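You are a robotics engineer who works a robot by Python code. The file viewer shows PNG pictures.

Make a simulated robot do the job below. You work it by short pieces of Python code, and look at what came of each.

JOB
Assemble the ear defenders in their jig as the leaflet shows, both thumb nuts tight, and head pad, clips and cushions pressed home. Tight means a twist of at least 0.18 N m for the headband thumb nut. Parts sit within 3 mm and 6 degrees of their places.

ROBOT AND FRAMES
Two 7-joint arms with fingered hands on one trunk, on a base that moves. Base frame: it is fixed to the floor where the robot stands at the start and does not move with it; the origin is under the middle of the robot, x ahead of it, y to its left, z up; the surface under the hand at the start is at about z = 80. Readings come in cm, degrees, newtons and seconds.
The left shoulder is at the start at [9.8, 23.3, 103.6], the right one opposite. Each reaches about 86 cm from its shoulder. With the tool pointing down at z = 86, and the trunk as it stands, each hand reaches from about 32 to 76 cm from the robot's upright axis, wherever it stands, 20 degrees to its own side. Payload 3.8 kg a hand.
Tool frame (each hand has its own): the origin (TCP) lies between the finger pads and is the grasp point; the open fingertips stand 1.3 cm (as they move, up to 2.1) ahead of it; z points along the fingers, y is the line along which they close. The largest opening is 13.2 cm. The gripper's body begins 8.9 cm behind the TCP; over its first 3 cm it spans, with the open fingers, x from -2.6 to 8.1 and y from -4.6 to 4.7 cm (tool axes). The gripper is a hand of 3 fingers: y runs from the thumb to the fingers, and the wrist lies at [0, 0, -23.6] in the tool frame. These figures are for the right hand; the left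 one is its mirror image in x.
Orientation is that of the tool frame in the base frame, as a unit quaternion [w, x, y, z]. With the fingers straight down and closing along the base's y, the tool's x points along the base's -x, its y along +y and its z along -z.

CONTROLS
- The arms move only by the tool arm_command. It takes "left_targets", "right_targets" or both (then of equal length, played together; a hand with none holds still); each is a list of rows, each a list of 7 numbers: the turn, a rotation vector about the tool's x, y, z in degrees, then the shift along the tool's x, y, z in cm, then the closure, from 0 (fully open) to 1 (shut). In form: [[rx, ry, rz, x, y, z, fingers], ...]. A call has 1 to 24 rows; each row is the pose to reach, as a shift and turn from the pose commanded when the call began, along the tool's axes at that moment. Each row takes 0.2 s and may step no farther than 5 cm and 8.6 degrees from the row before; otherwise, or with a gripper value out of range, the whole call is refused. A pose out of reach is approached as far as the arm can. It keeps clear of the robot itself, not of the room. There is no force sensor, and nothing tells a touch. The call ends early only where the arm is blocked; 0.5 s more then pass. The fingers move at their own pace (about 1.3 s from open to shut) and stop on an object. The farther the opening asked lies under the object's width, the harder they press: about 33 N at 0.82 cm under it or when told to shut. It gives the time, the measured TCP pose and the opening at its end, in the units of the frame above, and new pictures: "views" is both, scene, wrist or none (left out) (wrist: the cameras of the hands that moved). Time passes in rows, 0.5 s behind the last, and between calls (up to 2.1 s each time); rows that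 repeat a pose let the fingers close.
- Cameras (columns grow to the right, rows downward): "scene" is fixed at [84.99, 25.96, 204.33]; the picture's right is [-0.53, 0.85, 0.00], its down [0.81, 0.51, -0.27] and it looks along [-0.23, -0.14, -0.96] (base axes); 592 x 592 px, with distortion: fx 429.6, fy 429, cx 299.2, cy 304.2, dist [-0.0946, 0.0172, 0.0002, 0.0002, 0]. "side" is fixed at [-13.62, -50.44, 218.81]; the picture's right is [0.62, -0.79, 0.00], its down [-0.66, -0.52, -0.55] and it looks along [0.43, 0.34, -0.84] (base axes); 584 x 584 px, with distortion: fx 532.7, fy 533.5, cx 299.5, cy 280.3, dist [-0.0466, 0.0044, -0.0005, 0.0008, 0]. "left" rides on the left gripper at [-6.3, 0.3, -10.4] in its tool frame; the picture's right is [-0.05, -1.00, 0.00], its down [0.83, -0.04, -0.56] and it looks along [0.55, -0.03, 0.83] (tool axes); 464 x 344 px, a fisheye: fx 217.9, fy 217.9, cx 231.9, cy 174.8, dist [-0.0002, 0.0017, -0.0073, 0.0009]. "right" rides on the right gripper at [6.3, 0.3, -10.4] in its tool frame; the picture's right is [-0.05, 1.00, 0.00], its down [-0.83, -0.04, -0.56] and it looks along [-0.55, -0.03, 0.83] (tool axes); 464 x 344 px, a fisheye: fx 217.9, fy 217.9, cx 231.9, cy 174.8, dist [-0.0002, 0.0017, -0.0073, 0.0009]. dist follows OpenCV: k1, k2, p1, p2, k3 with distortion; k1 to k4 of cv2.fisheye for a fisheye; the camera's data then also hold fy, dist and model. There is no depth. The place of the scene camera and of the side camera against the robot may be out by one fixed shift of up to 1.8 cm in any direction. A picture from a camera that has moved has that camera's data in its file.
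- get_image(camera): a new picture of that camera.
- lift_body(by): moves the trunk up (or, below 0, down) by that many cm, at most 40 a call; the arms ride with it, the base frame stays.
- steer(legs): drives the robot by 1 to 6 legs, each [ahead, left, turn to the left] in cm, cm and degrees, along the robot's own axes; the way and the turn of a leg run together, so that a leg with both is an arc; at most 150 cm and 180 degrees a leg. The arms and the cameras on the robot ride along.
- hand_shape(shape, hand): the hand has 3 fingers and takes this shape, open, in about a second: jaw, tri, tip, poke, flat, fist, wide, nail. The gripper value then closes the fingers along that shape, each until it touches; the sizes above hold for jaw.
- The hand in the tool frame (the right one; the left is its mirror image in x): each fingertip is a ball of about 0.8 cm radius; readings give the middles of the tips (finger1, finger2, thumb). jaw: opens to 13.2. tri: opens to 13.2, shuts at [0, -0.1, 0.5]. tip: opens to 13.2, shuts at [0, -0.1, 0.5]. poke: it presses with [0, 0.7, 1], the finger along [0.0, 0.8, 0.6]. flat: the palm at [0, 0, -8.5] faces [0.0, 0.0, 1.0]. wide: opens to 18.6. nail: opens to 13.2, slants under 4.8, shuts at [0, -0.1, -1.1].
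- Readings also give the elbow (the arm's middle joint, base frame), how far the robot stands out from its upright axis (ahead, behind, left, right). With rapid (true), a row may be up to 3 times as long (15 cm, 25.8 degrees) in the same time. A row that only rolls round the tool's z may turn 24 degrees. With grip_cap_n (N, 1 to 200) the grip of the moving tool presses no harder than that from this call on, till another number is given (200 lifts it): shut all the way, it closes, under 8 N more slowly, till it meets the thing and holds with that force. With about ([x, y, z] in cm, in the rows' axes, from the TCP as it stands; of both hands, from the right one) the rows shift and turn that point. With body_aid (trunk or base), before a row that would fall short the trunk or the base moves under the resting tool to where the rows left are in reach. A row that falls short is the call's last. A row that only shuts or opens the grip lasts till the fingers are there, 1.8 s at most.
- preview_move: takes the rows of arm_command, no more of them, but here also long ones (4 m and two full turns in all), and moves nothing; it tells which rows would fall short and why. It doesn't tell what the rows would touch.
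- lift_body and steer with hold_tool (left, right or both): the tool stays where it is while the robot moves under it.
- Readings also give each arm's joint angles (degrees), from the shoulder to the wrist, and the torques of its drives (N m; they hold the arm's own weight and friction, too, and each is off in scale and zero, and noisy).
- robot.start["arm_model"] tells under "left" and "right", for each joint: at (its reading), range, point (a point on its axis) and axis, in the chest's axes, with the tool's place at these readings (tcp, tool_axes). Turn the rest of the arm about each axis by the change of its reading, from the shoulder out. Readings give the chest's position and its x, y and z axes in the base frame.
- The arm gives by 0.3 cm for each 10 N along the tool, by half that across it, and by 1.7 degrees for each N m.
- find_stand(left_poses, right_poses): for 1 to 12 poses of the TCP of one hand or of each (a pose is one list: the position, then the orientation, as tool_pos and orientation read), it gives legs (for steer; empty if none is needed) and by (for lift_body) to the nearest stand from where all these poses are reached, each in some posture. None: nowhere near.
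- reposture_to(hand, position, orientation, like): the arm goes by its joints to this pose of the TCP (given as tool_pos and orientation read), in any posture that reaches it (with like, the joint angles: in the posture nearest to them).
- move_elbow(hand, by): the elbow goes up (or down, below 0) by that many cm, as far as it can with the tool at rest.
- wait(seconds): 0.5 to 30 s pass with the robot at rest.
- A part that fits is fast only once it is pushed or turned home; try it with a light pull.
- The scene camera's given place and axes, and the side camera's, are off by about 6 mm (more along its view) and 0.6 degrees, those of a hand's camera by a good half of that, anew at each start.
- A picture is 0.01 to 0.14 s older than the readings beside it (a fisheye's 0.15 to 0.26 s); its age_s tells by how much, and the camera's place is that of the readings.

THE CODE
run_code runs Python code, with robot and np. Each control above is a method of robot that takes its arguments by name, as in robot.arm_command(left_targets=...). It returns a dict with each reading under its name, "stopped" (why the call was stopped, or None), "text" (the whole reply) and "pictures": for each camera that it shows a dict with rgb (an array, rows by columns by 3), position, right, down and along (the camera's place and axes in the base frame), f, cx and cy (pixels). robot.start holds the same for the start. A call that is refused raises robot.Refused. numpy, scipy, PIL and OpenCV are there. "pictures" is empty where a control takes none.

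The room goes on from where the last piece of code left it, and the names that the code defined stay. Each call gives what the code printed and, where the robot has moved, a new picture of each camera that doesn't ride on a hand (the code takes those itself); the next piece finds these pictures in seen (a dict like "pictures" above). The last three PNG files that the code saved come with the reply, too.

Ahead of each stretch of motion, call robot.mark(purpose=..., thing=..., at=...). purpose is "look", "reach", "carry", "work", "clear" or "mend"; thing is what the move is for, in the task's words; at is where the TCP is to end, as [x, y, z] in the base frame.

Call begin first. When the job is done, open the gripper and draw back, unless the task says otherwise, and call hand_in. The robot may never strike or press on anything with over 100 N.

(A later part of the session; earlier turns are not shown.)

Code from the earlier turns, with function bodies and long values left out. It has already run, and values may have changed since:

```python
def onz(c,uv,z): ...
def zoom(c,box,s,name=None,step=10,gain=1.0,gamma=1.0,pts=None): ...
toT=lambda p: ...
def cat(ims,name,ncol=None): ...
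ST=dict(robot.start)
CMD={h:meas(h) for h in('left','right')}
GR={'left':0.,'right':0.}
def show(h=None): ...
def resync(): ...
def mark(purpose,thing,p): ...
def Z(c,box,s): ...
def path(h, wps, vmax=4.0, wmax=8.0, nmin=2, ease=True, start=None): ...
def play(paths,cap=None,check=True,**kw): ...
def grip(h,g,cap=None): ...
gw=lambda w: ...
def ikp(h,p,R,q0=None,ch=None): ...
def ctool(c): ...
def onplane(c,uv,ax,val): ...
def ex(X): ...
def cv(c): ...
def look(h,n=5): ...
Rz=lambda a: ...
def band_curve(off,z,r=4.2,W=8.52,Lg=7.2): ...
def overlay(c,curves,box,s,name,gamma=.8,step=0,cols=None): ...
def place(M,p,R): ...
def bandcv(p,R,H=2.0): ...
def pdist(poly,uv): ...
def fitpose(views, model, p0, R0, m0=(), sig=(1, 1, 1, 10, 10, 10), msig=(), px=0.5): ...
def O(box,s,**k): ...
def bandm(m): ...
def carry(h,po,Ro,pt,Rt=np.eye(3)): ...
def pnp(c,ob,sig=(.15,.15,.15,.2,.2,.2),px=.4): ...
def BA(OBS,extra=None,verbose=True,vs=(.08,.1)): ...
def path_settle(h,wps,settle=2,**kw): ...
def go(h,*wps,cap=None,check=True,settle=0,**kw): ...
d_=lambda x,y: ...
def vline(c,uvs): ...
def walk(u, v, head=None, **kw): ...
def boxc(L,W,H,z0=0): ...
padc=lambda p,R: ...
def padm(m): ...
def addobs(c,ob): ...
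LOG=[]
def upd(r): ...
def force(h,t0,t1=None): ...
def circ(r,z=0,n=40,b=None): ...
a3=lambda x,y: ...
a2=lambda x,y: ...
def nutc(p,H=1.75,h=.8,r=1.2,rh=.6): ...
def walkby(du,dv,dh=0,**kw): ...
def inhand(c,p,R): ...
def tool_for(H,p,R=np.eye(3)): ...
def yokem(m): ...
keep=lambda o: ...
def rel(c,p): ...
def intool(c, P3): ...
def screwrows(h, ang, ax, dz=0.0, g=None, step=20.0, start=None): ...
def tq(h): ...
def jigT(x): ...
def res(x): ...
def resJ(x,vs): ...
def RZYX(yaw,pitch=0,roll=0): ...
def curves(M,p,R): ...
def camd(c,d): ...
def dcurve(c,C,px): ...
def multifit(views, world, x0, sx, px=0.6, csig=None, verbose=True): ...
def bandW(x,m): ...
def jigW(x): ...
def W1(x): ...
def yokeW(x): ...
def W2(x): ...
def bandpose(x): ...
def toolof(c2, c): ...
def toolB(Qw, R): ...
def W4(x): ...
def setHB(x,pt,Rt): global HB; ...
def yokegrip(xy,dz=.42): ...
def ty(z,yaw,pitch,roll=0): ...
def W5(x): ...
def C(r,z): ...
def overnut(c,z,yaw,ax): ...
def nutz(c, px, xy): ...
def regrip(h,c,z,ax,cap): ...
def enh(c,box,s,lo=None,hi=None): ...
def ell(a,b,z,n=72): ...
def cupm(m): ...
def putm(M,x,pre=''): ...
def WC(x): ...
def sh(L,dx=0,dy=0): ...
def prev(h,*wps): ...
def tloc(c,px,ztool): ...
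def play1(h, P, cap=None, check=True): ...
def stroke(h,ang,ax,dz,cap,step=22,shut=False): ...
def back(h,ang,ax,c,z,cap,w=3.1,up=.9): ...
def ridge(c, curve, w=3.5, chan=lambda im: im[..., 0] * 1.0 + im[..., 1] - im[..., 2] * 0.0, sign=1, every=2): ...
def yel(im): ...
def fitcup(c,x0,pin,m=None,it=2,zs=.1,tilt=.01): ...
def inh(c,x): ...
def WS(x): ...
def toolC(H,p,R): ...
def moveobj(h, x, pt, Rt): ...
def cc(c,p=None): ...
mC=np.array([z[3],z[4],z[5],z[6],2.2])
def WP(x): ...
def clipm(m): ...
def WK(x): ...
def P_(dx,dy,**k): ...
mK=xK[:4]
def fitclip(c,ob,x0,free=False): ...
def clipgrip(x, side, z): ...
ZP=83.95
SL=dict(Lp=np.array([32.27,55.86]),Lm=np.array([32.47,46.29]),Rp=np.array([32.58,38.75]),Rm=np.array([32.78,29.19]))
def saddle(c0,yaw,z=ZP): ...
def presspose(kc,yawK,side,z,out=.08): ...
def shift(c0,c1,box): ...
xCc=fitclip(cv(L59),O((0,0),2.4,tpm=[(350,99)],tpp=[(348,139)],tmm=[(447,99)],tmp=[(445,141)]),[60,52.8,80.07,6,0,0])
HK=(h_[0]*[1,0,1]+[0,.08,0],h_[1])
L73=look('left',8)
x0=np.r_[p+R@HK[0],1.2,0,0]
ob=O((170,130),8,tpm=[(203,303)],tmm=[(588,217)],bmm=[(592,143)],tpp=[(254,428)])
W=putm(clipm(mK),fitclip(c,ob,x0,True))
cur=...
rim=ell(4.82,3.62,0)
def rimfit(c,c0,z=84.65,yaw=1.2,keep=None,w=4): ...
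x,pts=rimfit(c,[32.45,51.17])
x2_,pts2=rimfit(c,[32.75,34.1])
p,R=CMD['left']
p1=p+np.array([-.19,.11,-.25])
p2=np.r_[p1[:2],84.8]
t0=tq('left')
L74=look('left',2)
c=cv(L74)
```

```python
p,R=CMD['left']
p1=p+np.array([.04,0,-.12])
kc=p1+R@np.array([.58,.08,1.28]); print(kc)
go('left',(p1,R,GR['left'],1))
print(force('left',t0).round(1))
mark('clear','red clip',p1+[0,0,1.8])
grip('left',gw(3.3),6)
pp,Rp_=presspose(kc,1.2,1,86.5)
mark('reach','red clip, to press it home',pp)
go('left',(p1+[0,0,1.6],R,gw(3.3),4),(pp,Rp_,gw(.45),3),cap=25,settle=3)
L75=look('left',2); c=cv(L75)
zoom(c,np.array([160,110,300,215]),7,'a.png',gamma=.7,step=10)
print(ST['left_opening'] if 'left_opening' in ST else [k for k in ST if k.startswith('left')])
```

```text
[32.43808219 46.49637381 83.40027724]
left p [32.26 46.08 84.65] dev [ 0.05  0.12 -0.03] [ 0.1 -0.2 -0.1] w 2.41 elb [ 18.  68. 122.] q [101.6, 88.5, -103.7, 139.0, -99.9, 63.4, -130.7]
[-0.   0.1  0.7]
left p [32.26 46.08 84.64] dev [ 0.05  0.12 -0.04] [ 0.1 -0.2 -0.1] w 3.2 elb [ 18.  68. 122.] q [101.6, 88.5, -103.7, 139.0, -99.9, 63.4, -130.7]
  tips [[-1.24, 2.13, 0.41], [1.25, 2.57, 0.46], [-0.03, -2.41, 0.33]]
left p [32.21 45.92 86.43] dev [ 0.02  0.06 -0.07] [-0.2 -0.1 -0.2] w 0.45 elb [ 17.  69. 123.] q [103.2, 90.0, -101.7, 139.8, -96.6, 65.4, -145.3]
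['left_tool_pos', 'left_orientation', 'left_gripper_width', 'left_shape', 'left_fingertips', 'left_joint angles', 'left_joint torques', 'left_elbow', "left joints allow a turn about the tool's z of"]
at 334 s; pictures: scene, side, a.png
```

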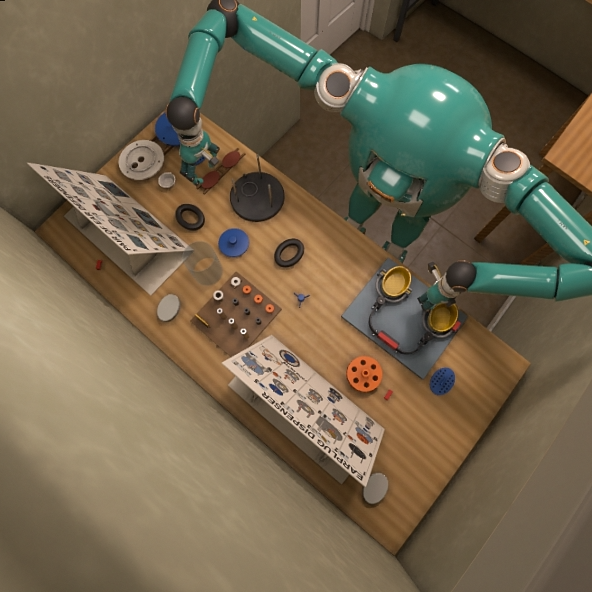

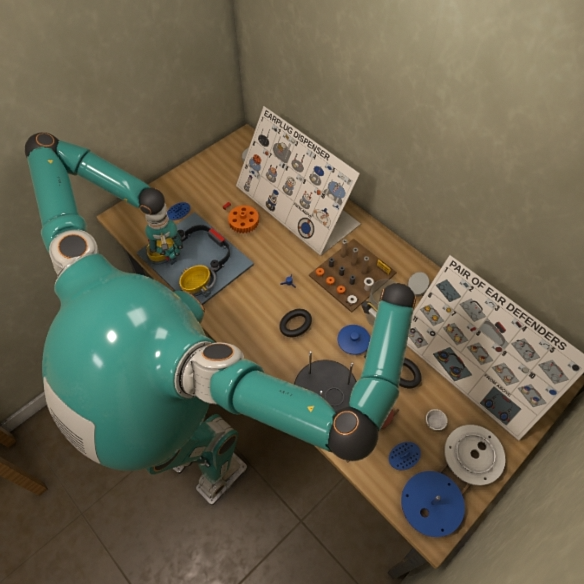

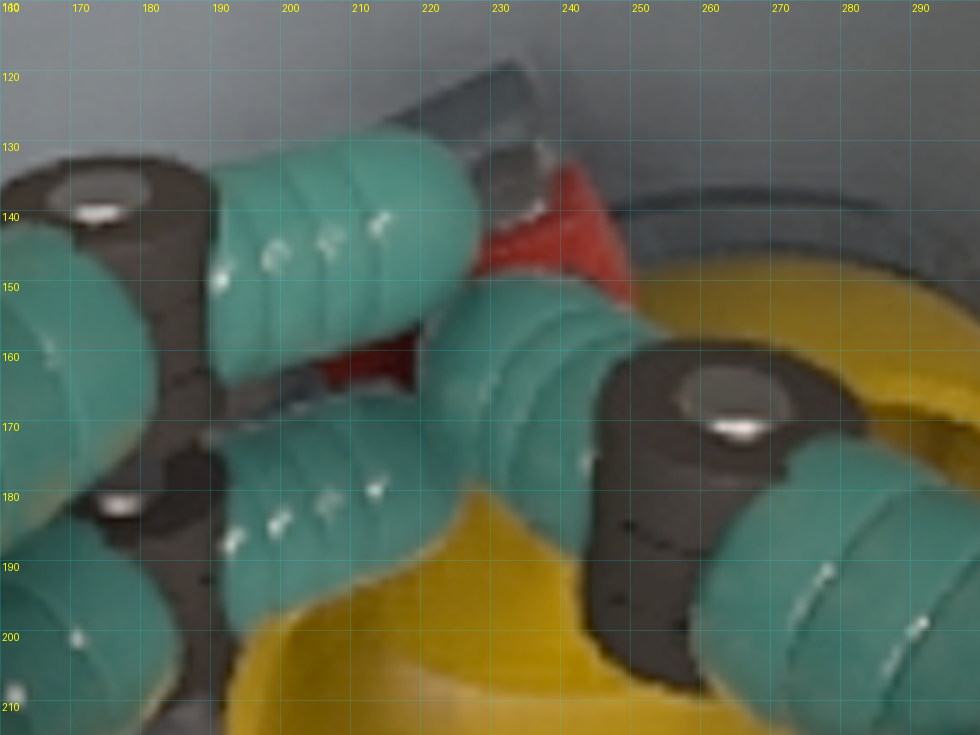

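```python
p,R=L75['tool']
tips=np.array([[1.2,1.05,.5],[-1.2,1.05,.5],[0,-1.05,.4]])@R.T+p; print(tips.round(2))
ob=O((160,110),7,bmm=[(578,163)],tmm=[(600,232)])
x=fitclip(c,ob,np.r_[32.5,46.45,83.4,1.2,0,0]); print(x.round(2))
W=putm(clipm(mK),x)
cur=[np.array([W[k] for k in ('tpp','tpm','tmm','tmp','tpp')]).reshape(-1,3),np.array([W[k] for k in ('bpp','bpm','bmm','bmp','bpp')]).reshape(-1,3)]+[np.r_[t[:2],84.47] for t in tips]
overlay(c,cur,np.array([160,110,300,215]),7,'a.png')
```

```text
[[33.82 46.41 85.9 ]
 [32.68 44.3  85.91]
 [31.4  46.36 86.  ]]
[32.49 46.54 83.4  -1.66 -0.   -0.  ]
at 334 s; pictures: a.png
```

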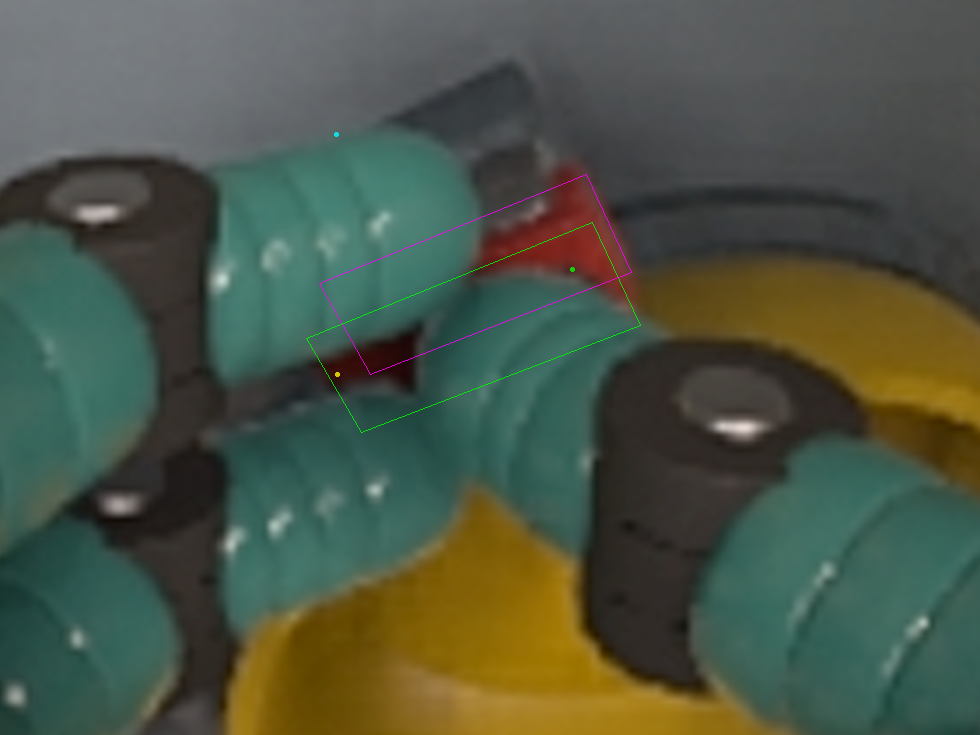

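```python
p,R=CMD['left']; pz=p+[-.1,0,0]
mark('work','press the red clip home',np.r_[pz[:2],84.9])
go('left',(np.r_[pz[:2],86.0],R,GR['left'],2)); t0=tq('left')
go('left',(np.r_[pz[:2],85.3],R,GR['left'],1.5)); print(force('left',t0).round(1))
go('left',(np.r_[pz[:2],84.85],R,GR['left'],1.5),settle=2); print(force('left',t0).round(1))
L76=look('left',2); c=cv(L76)
zoom(c,np.array([160,110,300,215]),7,'a.png',gamma=.7,step=10); print(ST['left_fingertips'])
```

```text
left p [32.18 45.84 85.93] dev [ 0.09 -0.03 -0.07] [-0.1 -0.1 -0.2] w 0.54 elb [ 17.  69. 122.] q [102.5, 89.8, -102.0, 139.9, -97.6, 65.0, -144.9]
left p [32.03 45.76 85.93] dev [-0.06 -0.11  0.63] [-0.1  0.2 -0. ] w 0.66 elb [ 18.  69. 122.] q [102.2, 89.4, -101.9, 139.7, -98.1, 65.1, -144.5]
[-0.8  2.1 14.8]
left p [32.19 45.79 85.58] dev [ 0.1  -0.08  0.73] [-0.3  0.4  0.1] w 0.64 elb [ 18.  69. 122.] q [101.8, 89.1, -101.9, 139.7, -98.8, 64.8, -144.3]
[-0.7  1.6 17.4]
[[-1.18, 0.38, 0.34], [1.28, 0.52, 0.21], [0.0, -0.64, 0.13]]
at 337 s; pictures: scene, side, a.png
```

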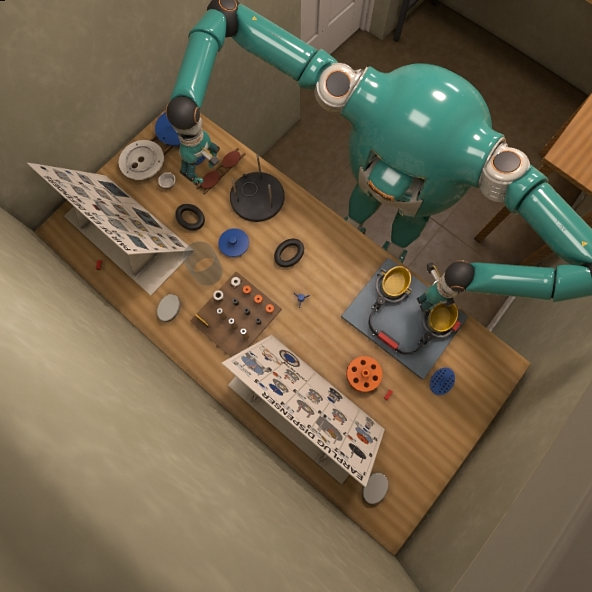

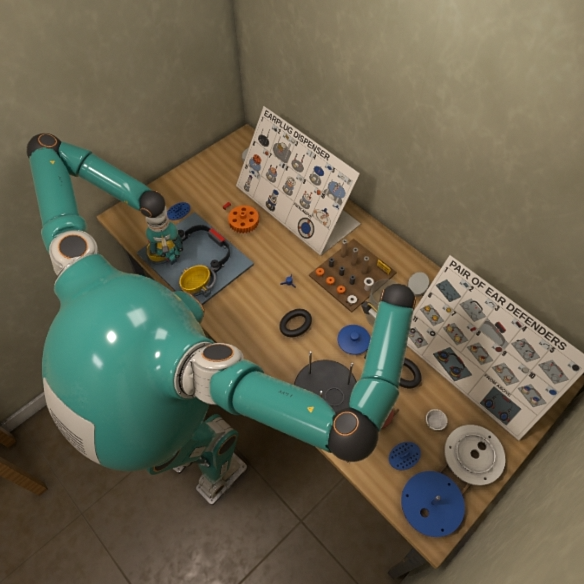

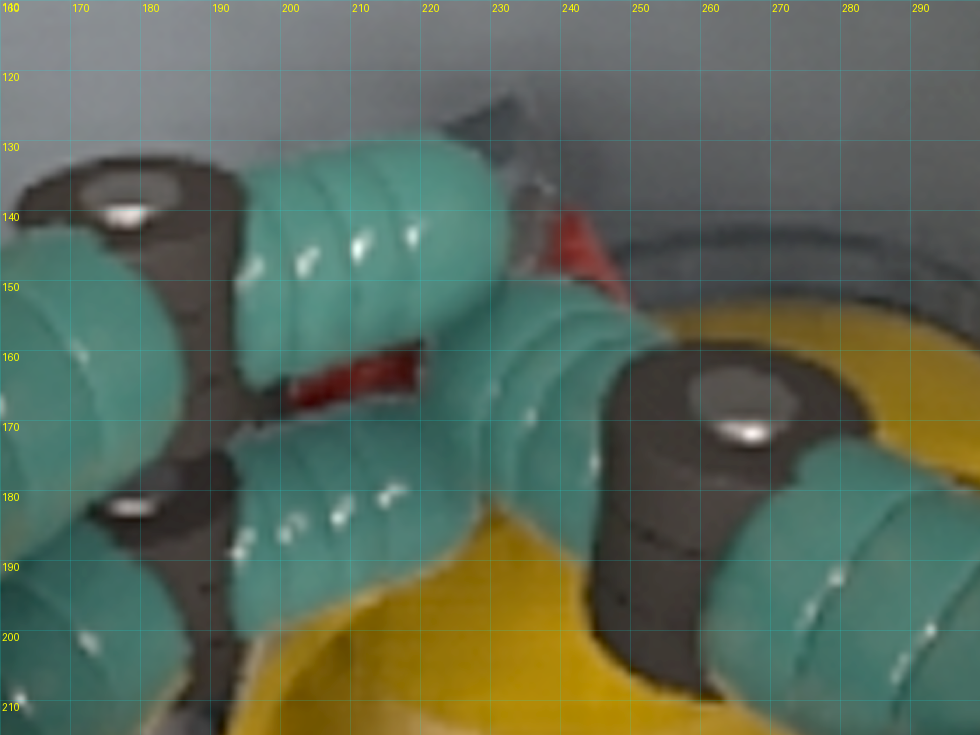

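```python
print(type(LOG),len(LOG)); print(type(LOG[-1]), LOG[-1] if not isinstance(LOG[-1],dict) else list(LOG[-1].keys())[:30])
```

```text
<class 'list'> 176
<class 'dict'> ['stopped', 't', 'left_tool_pos', 'left_orientation', 'left_gripper_width', 'left_shape', 'left_fingertips', 'left_joint angles', 'left_joint torques', 'left_elbow', 'right_tool_pos', 'right_orientation', 'right_gripper_width', 'right_shape', 'right_fingertips', 'right_joint angles', 'right_joint torques', 'right_elbow', "left joints allow a turn about the tool's z of", 'trunk travel left (down, up)', 'robot x, y, heading', 'stands out', 'chest position', 'chest axes']
at 337 s; pictures: none, as the robot has not moved
```

```python
for i in range(len(LOG)-26,len(LOG)):
    l=LOG[i]; print(i,round(l['t'],1),toT(np.array(l['left_tool_pos'])).round(2),l['left_gripper_width'],l['left_fingertips'],np.round(l['left_joint torques'],1))
```

```text
150 305.7 [31.94 56.49 84.83] 1.54 [[-1.2, 2.07, 0.68], [1.17, 0.33, 0.27], [0.02, -1.89, 0.39]] [ 5.1  1.9  6.  -0.6 -0.1 -0.1 -0.1]
151 306.2 [32.14 56.5  84.79] 1.54 [[-1.2, 2.07, 0.68], [1.17, 0.33, 0.27], [0.02, -1.89, 0.39]] [ 4.7  2.   5.8 -0.2 -0.2 -0.2 -0.1]
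152 307.5 [31.86 56.46 84.57] 3.35 [[-1.19, 2.73, 0.56], [1.14, 2.38, 0.5], [-0.05, -2.51, 0.4]] [ 5.6  2.5  6.2 -0.3 -0.  -0.  -0.2]
153 309.0 [32.01 56.38 86.48] 1.65 [[-1.2, 1.44, 0.55], [1.21, 1.6, 0.47], [0.01, -1.54, 0.25]] [ 4.9  1.7  6.4 -0.6 -0.1 -0.1 -0.2]
154 310.1 [32.01 56.37 86.47] 0.01 [[-1.24, 0.19, 0.41], [1.3, 0.32, 0.35], [0.01, -0.36, 0.17]] [ 5.3  2.3  6.6 -0.4 -0.1 -0.  -0.1]
155 311.3 [32.01 56.36 85.59] 0.01 [[-1.18, 0.14, 0.26], [1.16, 0.16, 0.31], [-0.04, -0.14, 0.2]] [ 2.7  1.7  3.4 -0.2 -0.  -0.3 -0.2]
156 312.4 [31.95 56.48 85.97] 0.01 [[-1.18, 0.14, 0.26], [1.23, 0.05, 0.36], [-0.04, -0.14, 0.2]] [ 6.1  3.3  6.9 -0.1  0.   0.  -0.2]
157 313.3 [31.95 56.48 86.02] 0.33 [[-1.18, 1.06, 0.45], [1.26, 0.97, 0.57], [0.0, -1.08, 0.42]] [ 5.2  2.   6.4 -0.4 -0.1 -0.1 -0.2]
158 314.3 [31.98 56.36 85.86] 0.6 [[-1.18, 1.06, 0.45], [1.26, 0.97, 0.57], [-0.07, -1.14, 0.28]] [ 2.6 -0.1  3.2 -0.5 -0.2 -0.9 -0.1]
159 315.2 [31.99 56.35 85.88] 0.47 [[-1.18, 1.06, 0.45], [1.26, 0.97, 0.57], [0.05, -1.17, 0.45]] [ 1.7 -0.8  2.2  0.1 -0.3 -1.  -0.1]
160 316.1 [32.03 56.35 85.9 ] 0.4 [[-1.18, 1.06, 0.45], [1.26, 0.97, 0.57], [0.05, -1.17, 0.45]] [-0.3 -0.9  0.1  0.2 -0.4 -1.  -0.1]
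161 318.0 [31.94 56.44 84.84] 3.11 [[-1.16, 2.44, 0.52], [1.26, 2.41, 0.59], [-0.01, -2.58, 0.51]] [ 5.3  3.1  5.8 -0.2 -0.1 -0.1 -0.1]
162 319.1 [31.93 56.44 84.84] 2.34 [[-1.17, 2.1, 0.52], [1.16, 1.52, 0.4], [0.04, -1.92, 0.39]] [ 5.5  3.2  6.2 -0.2 -0.1 -0.1 -0.2]
163 320.2 [32.05 56.47 84.99] 2.23 [[-1.17, 2.1, 0.52], [1.16, 1.52, 0.4], [0.04, -1.92, 0.39]] [ 5.7  3.6  6.4 -0.4 -0.  -0.  -0.2]
164 321.1 [32.12 56.5  84.61] 2.23 [[-1.17, 2.1, 0.52], [1.16, 1.52, 0.4], [0.04, -1.92, 0.39]] [ 5.2  3.   6.2 -0.3 -0.1 -0.1 -0.2]
165 322.2 [32.13 56.48 84.62] 3.34 [[-1.18, 2.53, 0.58], [1.22, 2.32, 0.41], [0.06, -2.68, 0.35]] [ 5.8  3.   6.2 -0.2 -0.  -0.  -0.1]
166 325.5 [55.03 62.02 81.38] 3.54 [[-1.25, 2.57, 0.47], [1.19, 2.5, 0.51], [0.02, -2.74, 0.36]] [12.2  5.6  5.9 -0.8  0.1  0.  -0.1]
167 326.4 [55.01 61.99 81.34] 2.54 [[-1.29, 1.66, 0.38], [1.23, 2.2, 0.5], [0.05, -1.88, 0.31]] [11.9  4.8  5.5 -1.5 -0.   0.  -0.1]
168 329.8 [32.36 45.81 85.9 ] 2.39 [[-1.2, 1.49, 0.44], [1.26, 2.07, 0.47], [0.05, -1.88, 0.31]] [ 7.4  2.7  6.   0.3 -0.1 -0.  -0.1]
169 330.7 [32.25 45.98 84.74] 2.41 [[-1.2, 1.49, 0.44], [1.26, 2.07, 0.47], [0.05, -1.88, 0.31]] [ 7.3  3.3  6.   0.9 -0.  -0.  -0.2]
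170 331.3 [32.26 46.08 84.65] 2.41 [[-1.2, 1.49, 0.44], [1.26, 2.07, 0.47], [0.05, -1.88, 0.31]] [ 7.6  2.5  5.5  0.4 -0.1 -0.  -0.1]
171 332.3 [32.26 46.08 84.64] 3.2 [[-1.24, 2.13, 0.41], [1.25, 2.57, 0.46], [-0.03, -2.41, 0.33]] [ 7.6  2.7  5.7  0.6 -0.1 -0.1 -0.1]
172 334.2 [32.21 45.92 86.43] 0.45 [[-1.18, 0.5, 0.27], [1.22, 0.45, 0.29], [0.03, -0.36, 0.06]] [ 7.2  2.3  6.   0.2 -0.1  0.  -0.1]
173 334.9 [32.18 45.84 85.93] 0.54 [[-1.23, 0.93, 0.48], [1.2, 0.96, 0.42], [0.01, -1.0, 0.4]] [ 7.3  2.2  5.5 -0.1 -0.1 -0.  -0.1]
174 335.8 [32.03 45.76 85.93] 0.66 [[-1.23, 0.93, 0.48], [1.2, 0.96, 0.42], [0.04, -1.12, 0.31]] [ 3.7  0.3  2.8 -0.1 -0.1 -0.6 -0.2]
175 336.7 [32.19 45.79 85.58] 0.64 [[-1.18, 0.38, 0.34], [1.28, 0.52, 0.21], [0.0, -0.64, 0.13]] [ 3.3  1.2  1.3 -0.  -0.1 -0.6 -0.1]
at 337 s; pictures: none, as the robot has not moved
```

```python
p,R=CMD['left']
go('left',(np.r_[p[:2],84.48],R,GR['left'],1.5),settle=1); print(force('left',t0).round(1), ST['left_fingertips'])
L77=look('left',2); c=cv(L77)
zoom(c,np.array([160,110,300,215]),7,'a.png',gamma=.7,step=10)
```

```text
left p [32.18 45.79 85.56] dev [ 0.09 -0.08  1.08] [-0.3  0.4  0.1] w 0.67 elb [ 18.  68. 122.] q [101.7, 89.0, -101.9, 139.7, -99.0, 64.8, -144.2]
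[-1.9  2.8 26.2] [[-1.18, 0.38, 0.34], [1.28, 0.52, 0.21], [-0.02, -0.61, -0.01]]
at 337 s; pictures: scene, side, a.png
```

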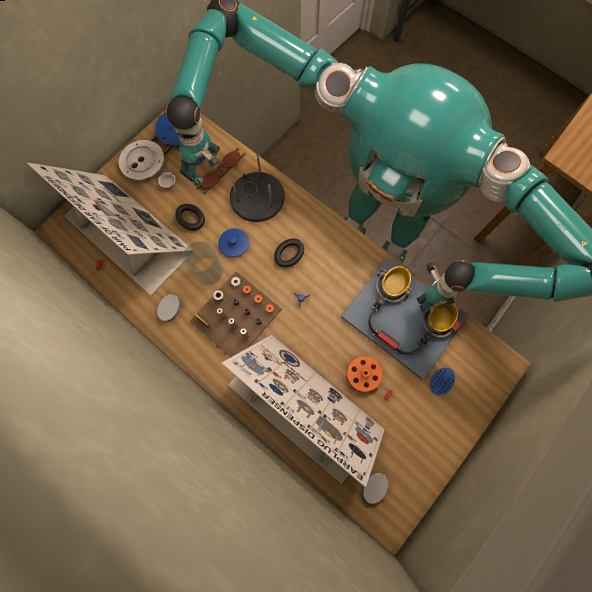

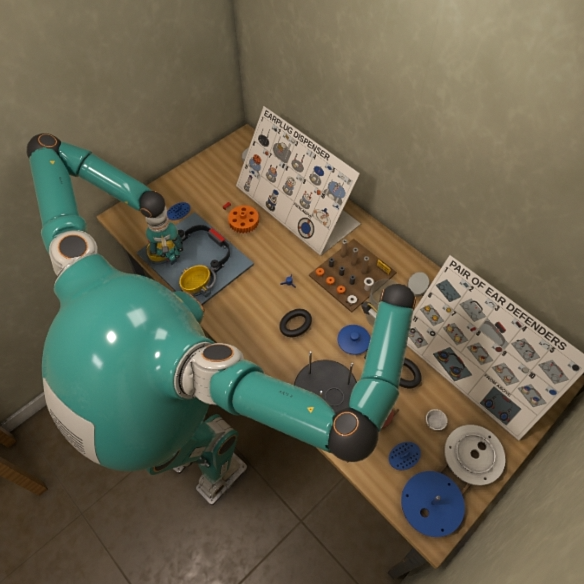

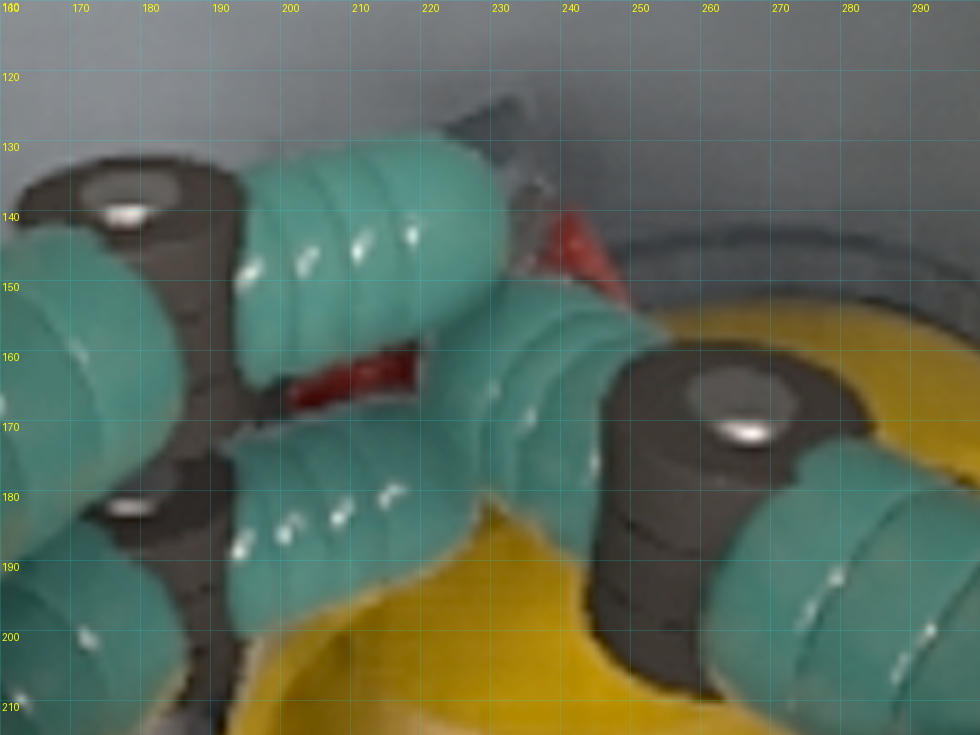

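```python
p,R=CMD['left']
pg,Rg=clipgrip(np.r_[32.42,46.42,0,1.2],1,84.85)
mark('work','try the red clip with a light pull',pg)
go('left',(np.r_[p[:2],86.3],R,GR['left'],4),(pg+[0,0,1.45],Rg,gw(3.4),2),(pg+[0,0,1.3],Rg,gw(3.4),.7),(pg,Rg,gw(3.4),3),cap=6)
L78=look('left',2)
grip('left',gw(1.4),6); t0=tq('left')
L79=look('left',2)
go('left',(pg+[0,0,.6],Rg,GR['left'],2),settle=2); print(force('left',t0).round(1))
L80=look('left',2)
cat([zoom(cv(k),np.array([180,125,270,205]),5,None,gamma=.7,step=10) for k in (L78,L79,L80)]).save('a.png')
```

```text
left p [32.22 45.87 84.85] dev [-0.13  0.06 -0.  ] [-0.1  0.1  0.1] w 3.37 elb [ 18.  68. 122.] q [102.4, 88.5, -103.5, 139.2, -99.5, 64.0, -129.8]
left p [32.2  45.85 84.86] dev [-0.15  0.03  0.01] [-0.1  0.1  0.2] w 2.12 elb [ 18.  68. 122.] q [102.4, 88.5, -103.5, 139.3, -99.6, 64.0, -129.9]
  tips [[-1.2, 1.57, 0.48], [1.24, 2.08, 0.64], [-0.03, -1.91, 0.43]]
left p [32.27 45.81 85.36] dev [-0.08 -0.01 -0.09] [-0.1  0.1  0.4] w 2.04 elb [ 18.  69. 122.] q [103.0, 89.0, -103.0, 139.5, -98.6, 64.5, -130.3]
[ 0.4 -0.6 -0.4]
Traceback (most recent call last):
  File "code189", line 10, in <module>
    cat([zoom(cv(k),np.array([180,125,270,205]),5,None,gamma=.7,step=10) for k in (L78,L79,L80)]).save('a.png')
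    ~~~^^^^^^^^^^^^^^^^^^^^^^^^^^^^^^^^^^^^^^^^^^^^^^^^^^^^^^^^^^^^^^^^^^^^^^^^^^^^^^^^^^^^^^^^^^
TypeError: cat() missing 1 required positional argument: 'name'
at 341 s; pictures: scene, side
```

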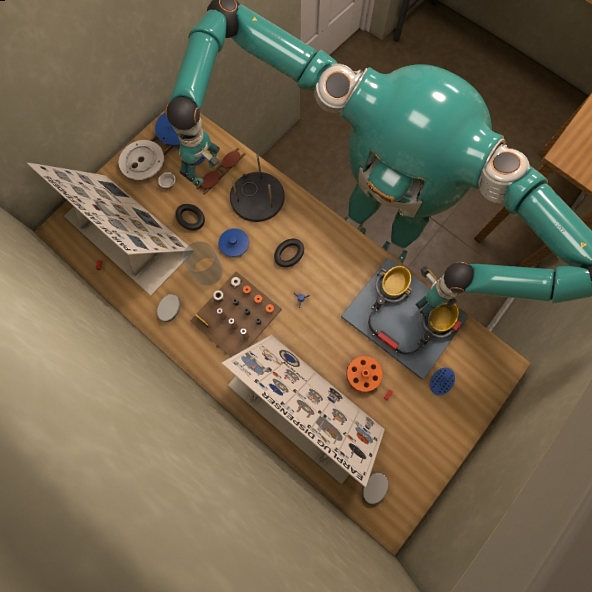

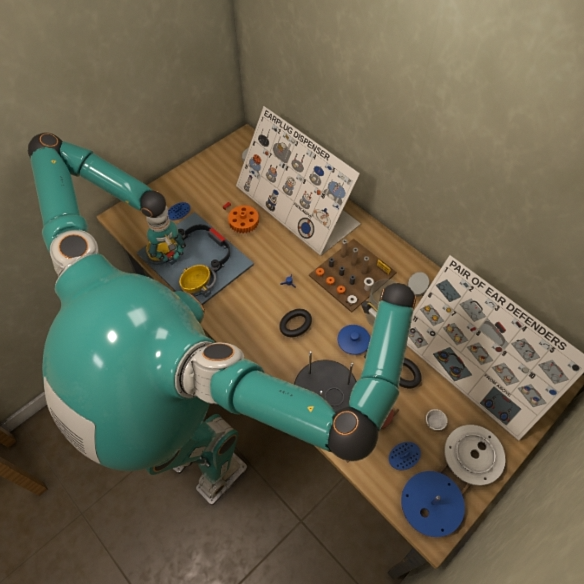

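```python
cat([zoom(cv(k),np.array([180,115,270,215]),5,None,gamma=.7,step=10) for k in (L78,L79,L80)],'a.png')
cat([zoom(cv(k),np.array([0,0,464,344]),1.6,None,gamma=.7,step=0) for k in (L79,L80)],'b.png')
```

```text
at 341 s; pictures: a.png, b.png
```

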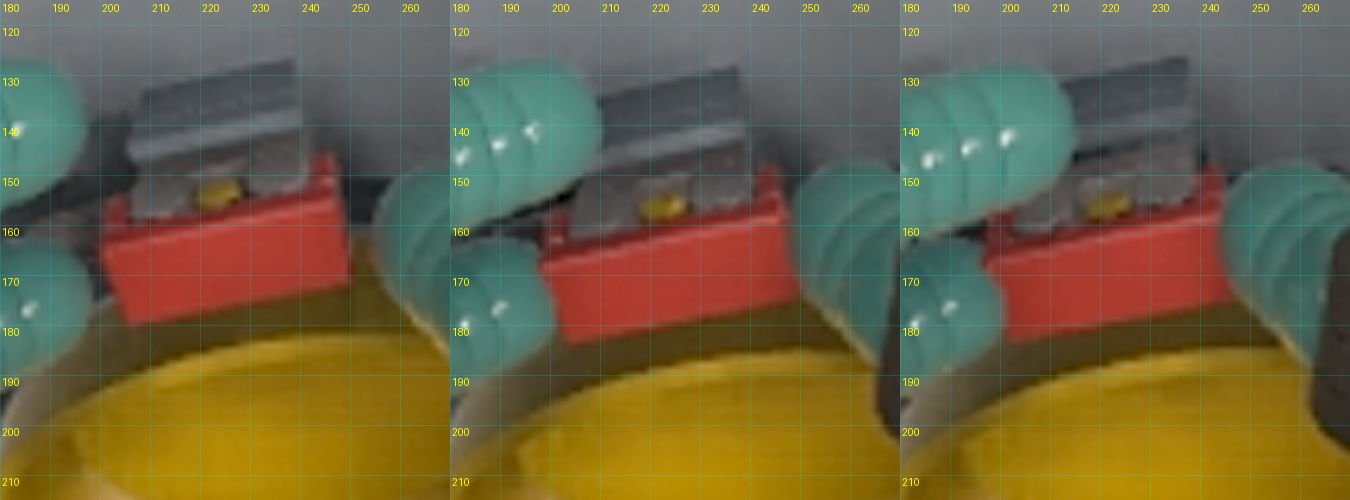

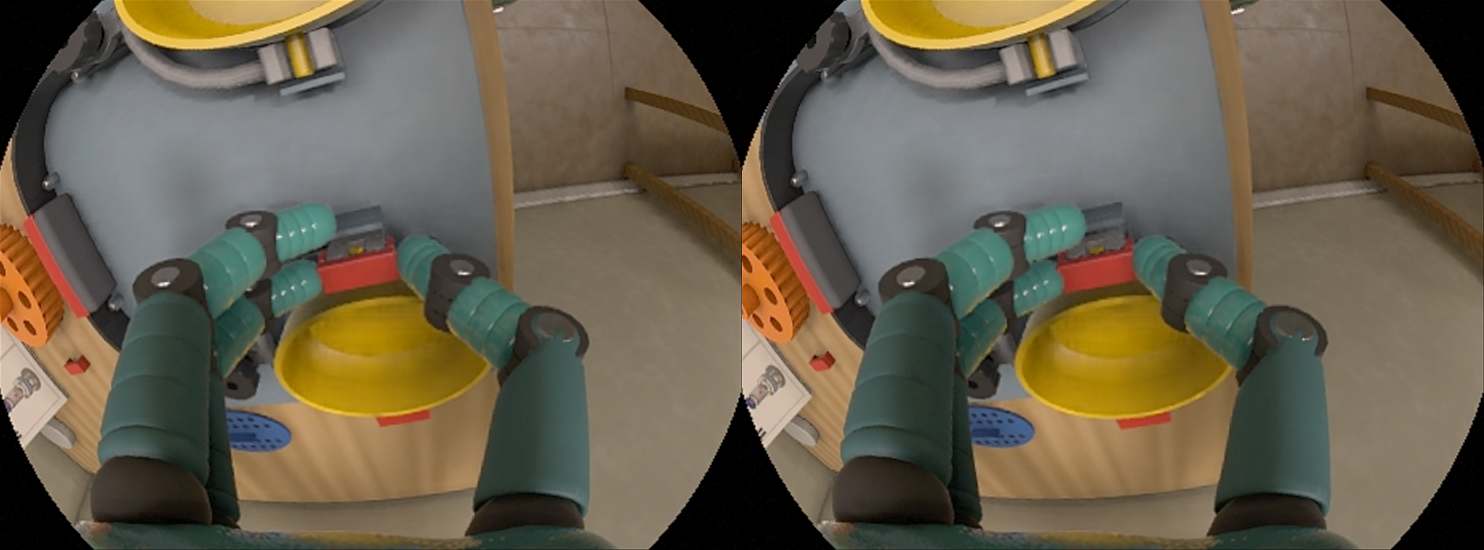

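```python
p,R=CMD['left']
mark('clear','red clip',pg+[0,0,3])
go('left',(pg+[0,0,-.12],Rg,GR['left'],2))
grip('left',gw(3.6),6)
L81=look('left',2)
pc,Rc=clipgrip(xCc,-1,81.42); print(pc,xCc)
mark('reach','third red clip',pc)
go('left',(pg+[0,0,4],Rg,gw(3.6),8),(np.r_[pc[:2]+[-6,-1],89],Rc,gw(3.6),22),(pc+[0,0,3],Rc,gw(3.6),10),settle=2)
L82=look('left',2); c=cv(L82)
W=putm(clipm(mK),np.r_[xCc[:4],0,0])
cur=[np.array([W[k] for k in ('tpp','tpm','tmm','tmp','tpp')]).reshape(-1,3),np.array([W[k] for k in ('bpp','bpm','bmm','bmp','bpp')]).reshape(-1,3)]
overlay(c,cur,np.array([170,95,290,185]),8,'a.png',step=10)
cat([zoom(cv(k),np.array([180,115,270,215]),5,None,gamma=.7,step=10) for k in (L78,L81)],'b.png')
```

```text
left p [32.18 45.8  84.64] dev [-0.17 -0.02 -0.09] [-0.1  0.1  0.2] w 2.04 elb [ 19.  69. 122.] q [102.0, 88.5, -103.3, 139.2, -99.7, 64.0, -129.9]
left p [32.2  45.79 84.59] dev [-0.15 -0.03 -0.14] [-0.1  0.1  0.2] w 3.66 elb [ 19.  69. 122.] q [102.0, 88.4, -103.3, 139.1, -99.7, 63.9, -129.9]
  tips [[-1.18, 2.67, 0.58], [1.18, 2.73, 0.53], [-0.01, -2.72, 0.4]]
[59.84032854 53.41554579 81.42      ] [ 5.99841941e+01  5.28275809e+01  8.00745920e+01  5.64385822e+00
 -1.70434645e-05  1.57920765e-06]
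left p [59.85 53.34 84.4 ] dev [ 0.01 -0.07 -0.02] [0.  0.  0.3] w 3.62 elb [ 32.  59. 117.] q [100.3, 57.5, -97.0, 64.8, -74.4, 70.5, -141.3]
at 346 s; pictures: scene, side, a.png, b.png
```

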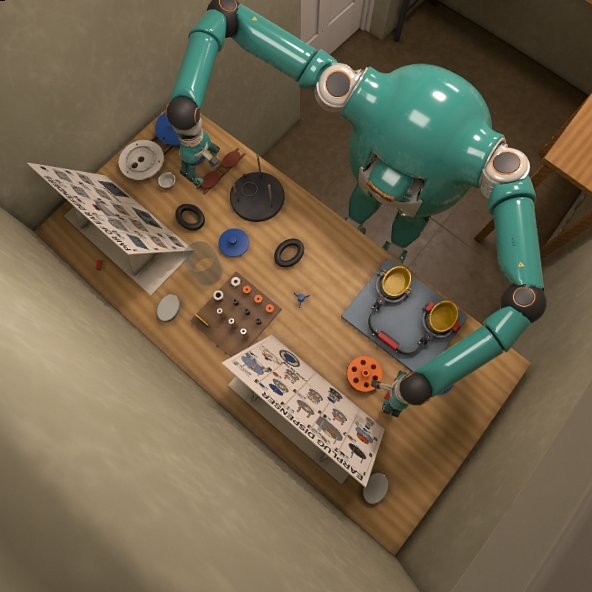

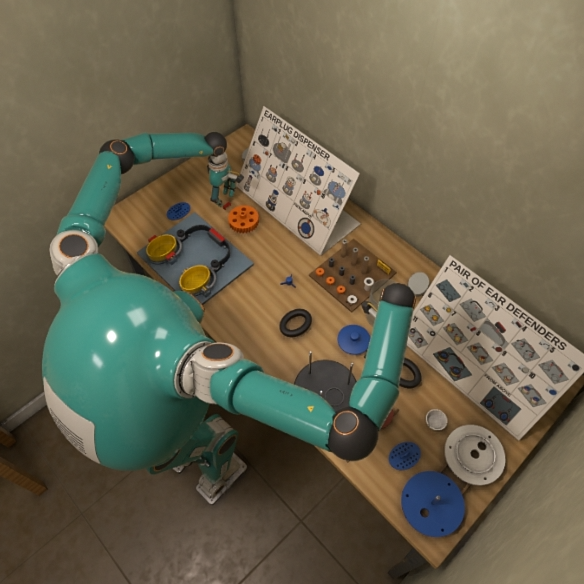

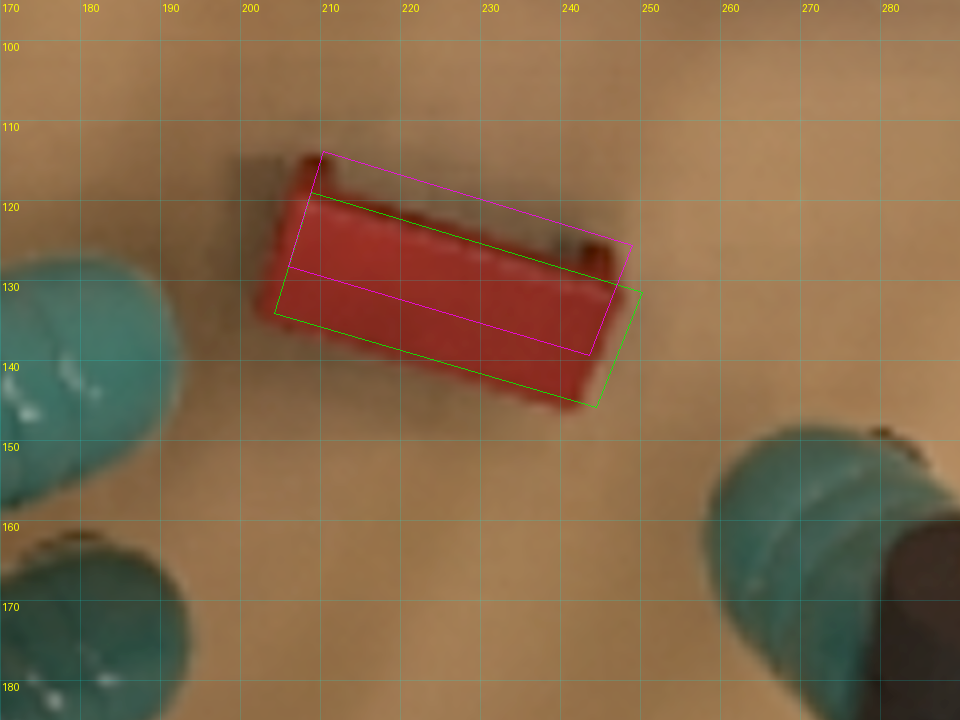

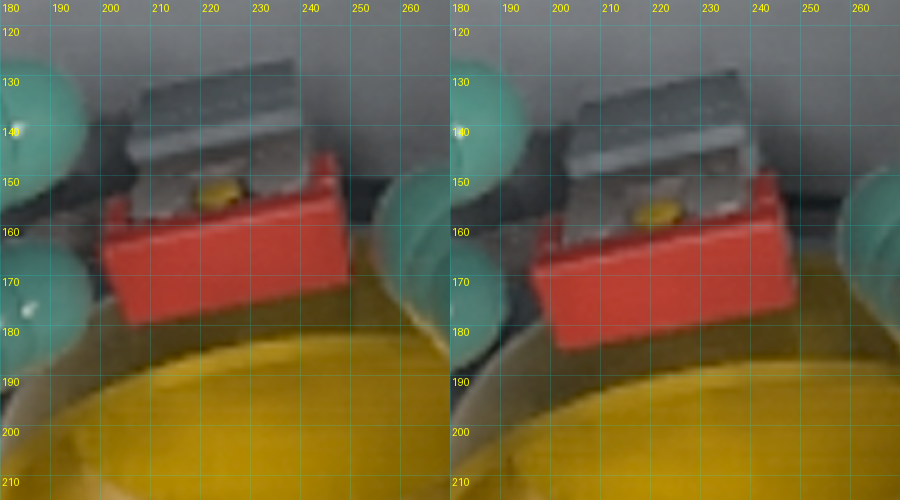

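```python
ob=O((170,95),8,tpm=[(294,200)],tmm=[(626,294)],tpp=[(254,316)],tmp=[(577,412)],bpm=[(304,155)],bmm=[(614,248)])
xc3=fitclip(c,ob,np.r_[xCc[:4],0,0]); print(xc3.round(2))
pc,Rc=clipgrip(xc3,-1,81.42); pc=pc+[0,.05,0]
mark('reach','third red clip',pc)
go('left',(pc,Rc,gw(3.6),4))
grip('left',gw(1.4),6)
L83=look('left',2)
zoom(cv(L83),np.array([170,110,290,200]),8,'a.png',gamma=.7,step=10)
```

```text
[60.11 52.92 80.08  5.75 -0.   -0.  ]
left p [59.91 53.48 81.44] dev [-0.06 -0.08  0.02] [0.1 0.1 0.4] w 3.63 elb [ 33.  59. 115.] q [97.4, 55.3, -97.0, 62.2, -75.1, 68.2, -142.2]
left p [59.87 53.43 81.43] dev [-0.1  -0.13  0.01] [-0.2 -0.   0.4] w 2.46 elb [ 33.  59. 116.] q [97.4, 55.4, -97.0, 62.4, -75.2, 68.0, -142.1]
  tips [[-1.22, 2.11, 0.52], [1.12, 1.66, 0.38], [-0.02, -2.0, 0.29]]
at 347 s; pictures: scene, side, a.png
```

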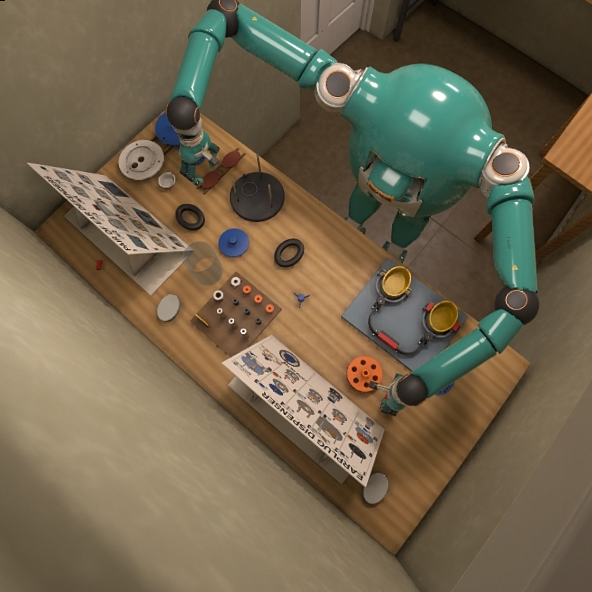

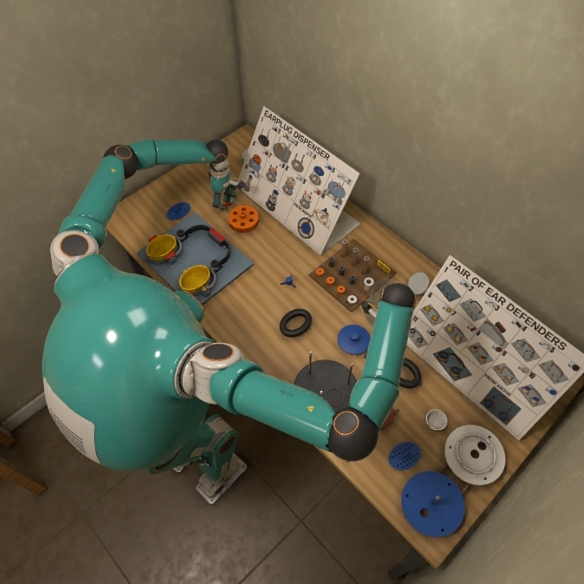

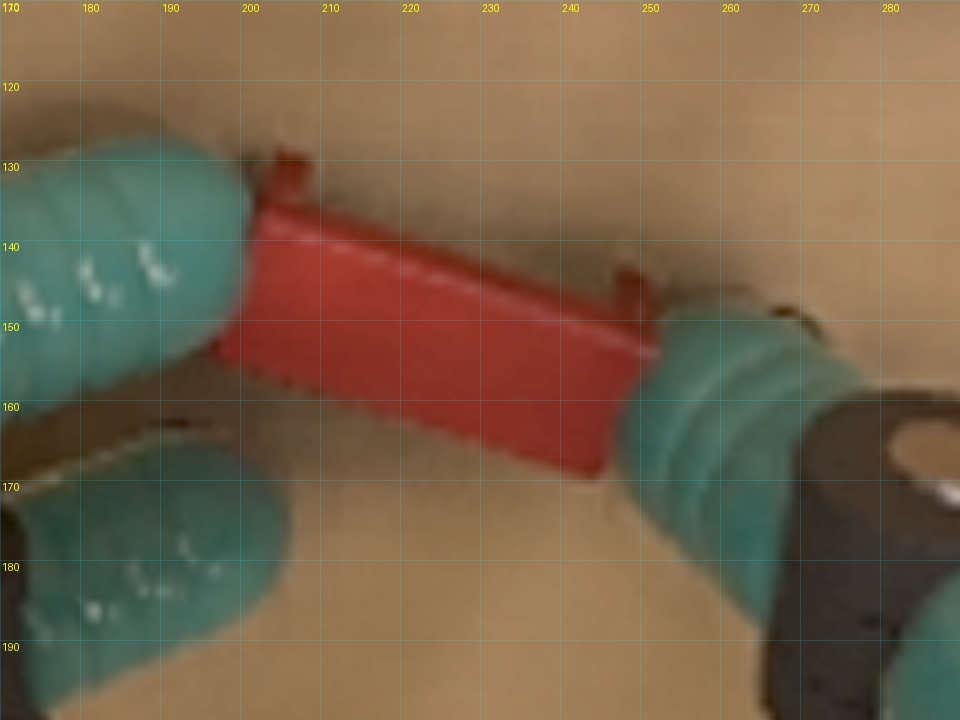

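```python
c=cv(L83)
ob=O((170,110),8,tpm=[(259,220)],tmm=[(662,354)],tpp=[(213,357)],tmp=[(602,483)],bpm=[(277,150)],bmm=[(650,274)])
x=fitclip(c,ob,xc3); print(x.round(2)); HK=inh(L83,x); print(HK[0].round(2))
ph,Rh=toolC(HK,np.r_[SL['Rp']+[-.05,.1],ZP+.65],Rz(1.2)); print(ph, prev('left',(ph,Rh,GR['left'])) )
p,R=CMD['left']
mark('carry','third red clip onto the right cup inner saddle',ph+[0,0,-1.25])
go('left',(p+[0,0,4],R,GR['left'],8),(p+[-5,-2,8.5],R,GR['left'],18),(ph+[2,1,3.6],Rh,GR['left'],22),(ph+[0,0,1],Rh,GR['left'],8),(ph,Rh,GR['left'],3),settle=2)
L84=look('left',2); c=cv(L84)
p,R=L84['tool']; xk=np.r_[p+R@HK[0],1.2,0,0]
W=putm(clipm(mK),xk)
cur=[np.array([W[k] for k in ('tpp','tpm','tmm','tmp','tpp')]).reshape(-1,3),np.array([W[k] for k in ('bpp','bpm','bmm','bmp','bpp')]).reshape(-1,3)]+list(saddle(SL['Rp']+[0.05,.1],1.2).values())+[rim@Rz(1.2).T+[32.75,34.05,84.65]]
overlay(c,cur,np.array([170,95,290,185]),8,'a.png',step=10)
overlay(c,cur,np.array([110,10,360,260]),3.5,'b.png')
```

```text
[60.17 52.91 80.08  3.43 -0.   -0.  ]
[-0.49 -0.01  1.28]
[32.38549175 39.31306193 85.87867854] every row is in reach
left p [32.35 39.35 85.83] dev [-0.03  0.03 -0.05] [ 0.3 -0.3  0. ] w 1.97 elb [ 24.  66. 122.] q [103.7, 76.1, -100.9, 140.5, -99.4, 66.0, -82.3]
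at 351 s; pictures: scene, side, a.png, b.png
```

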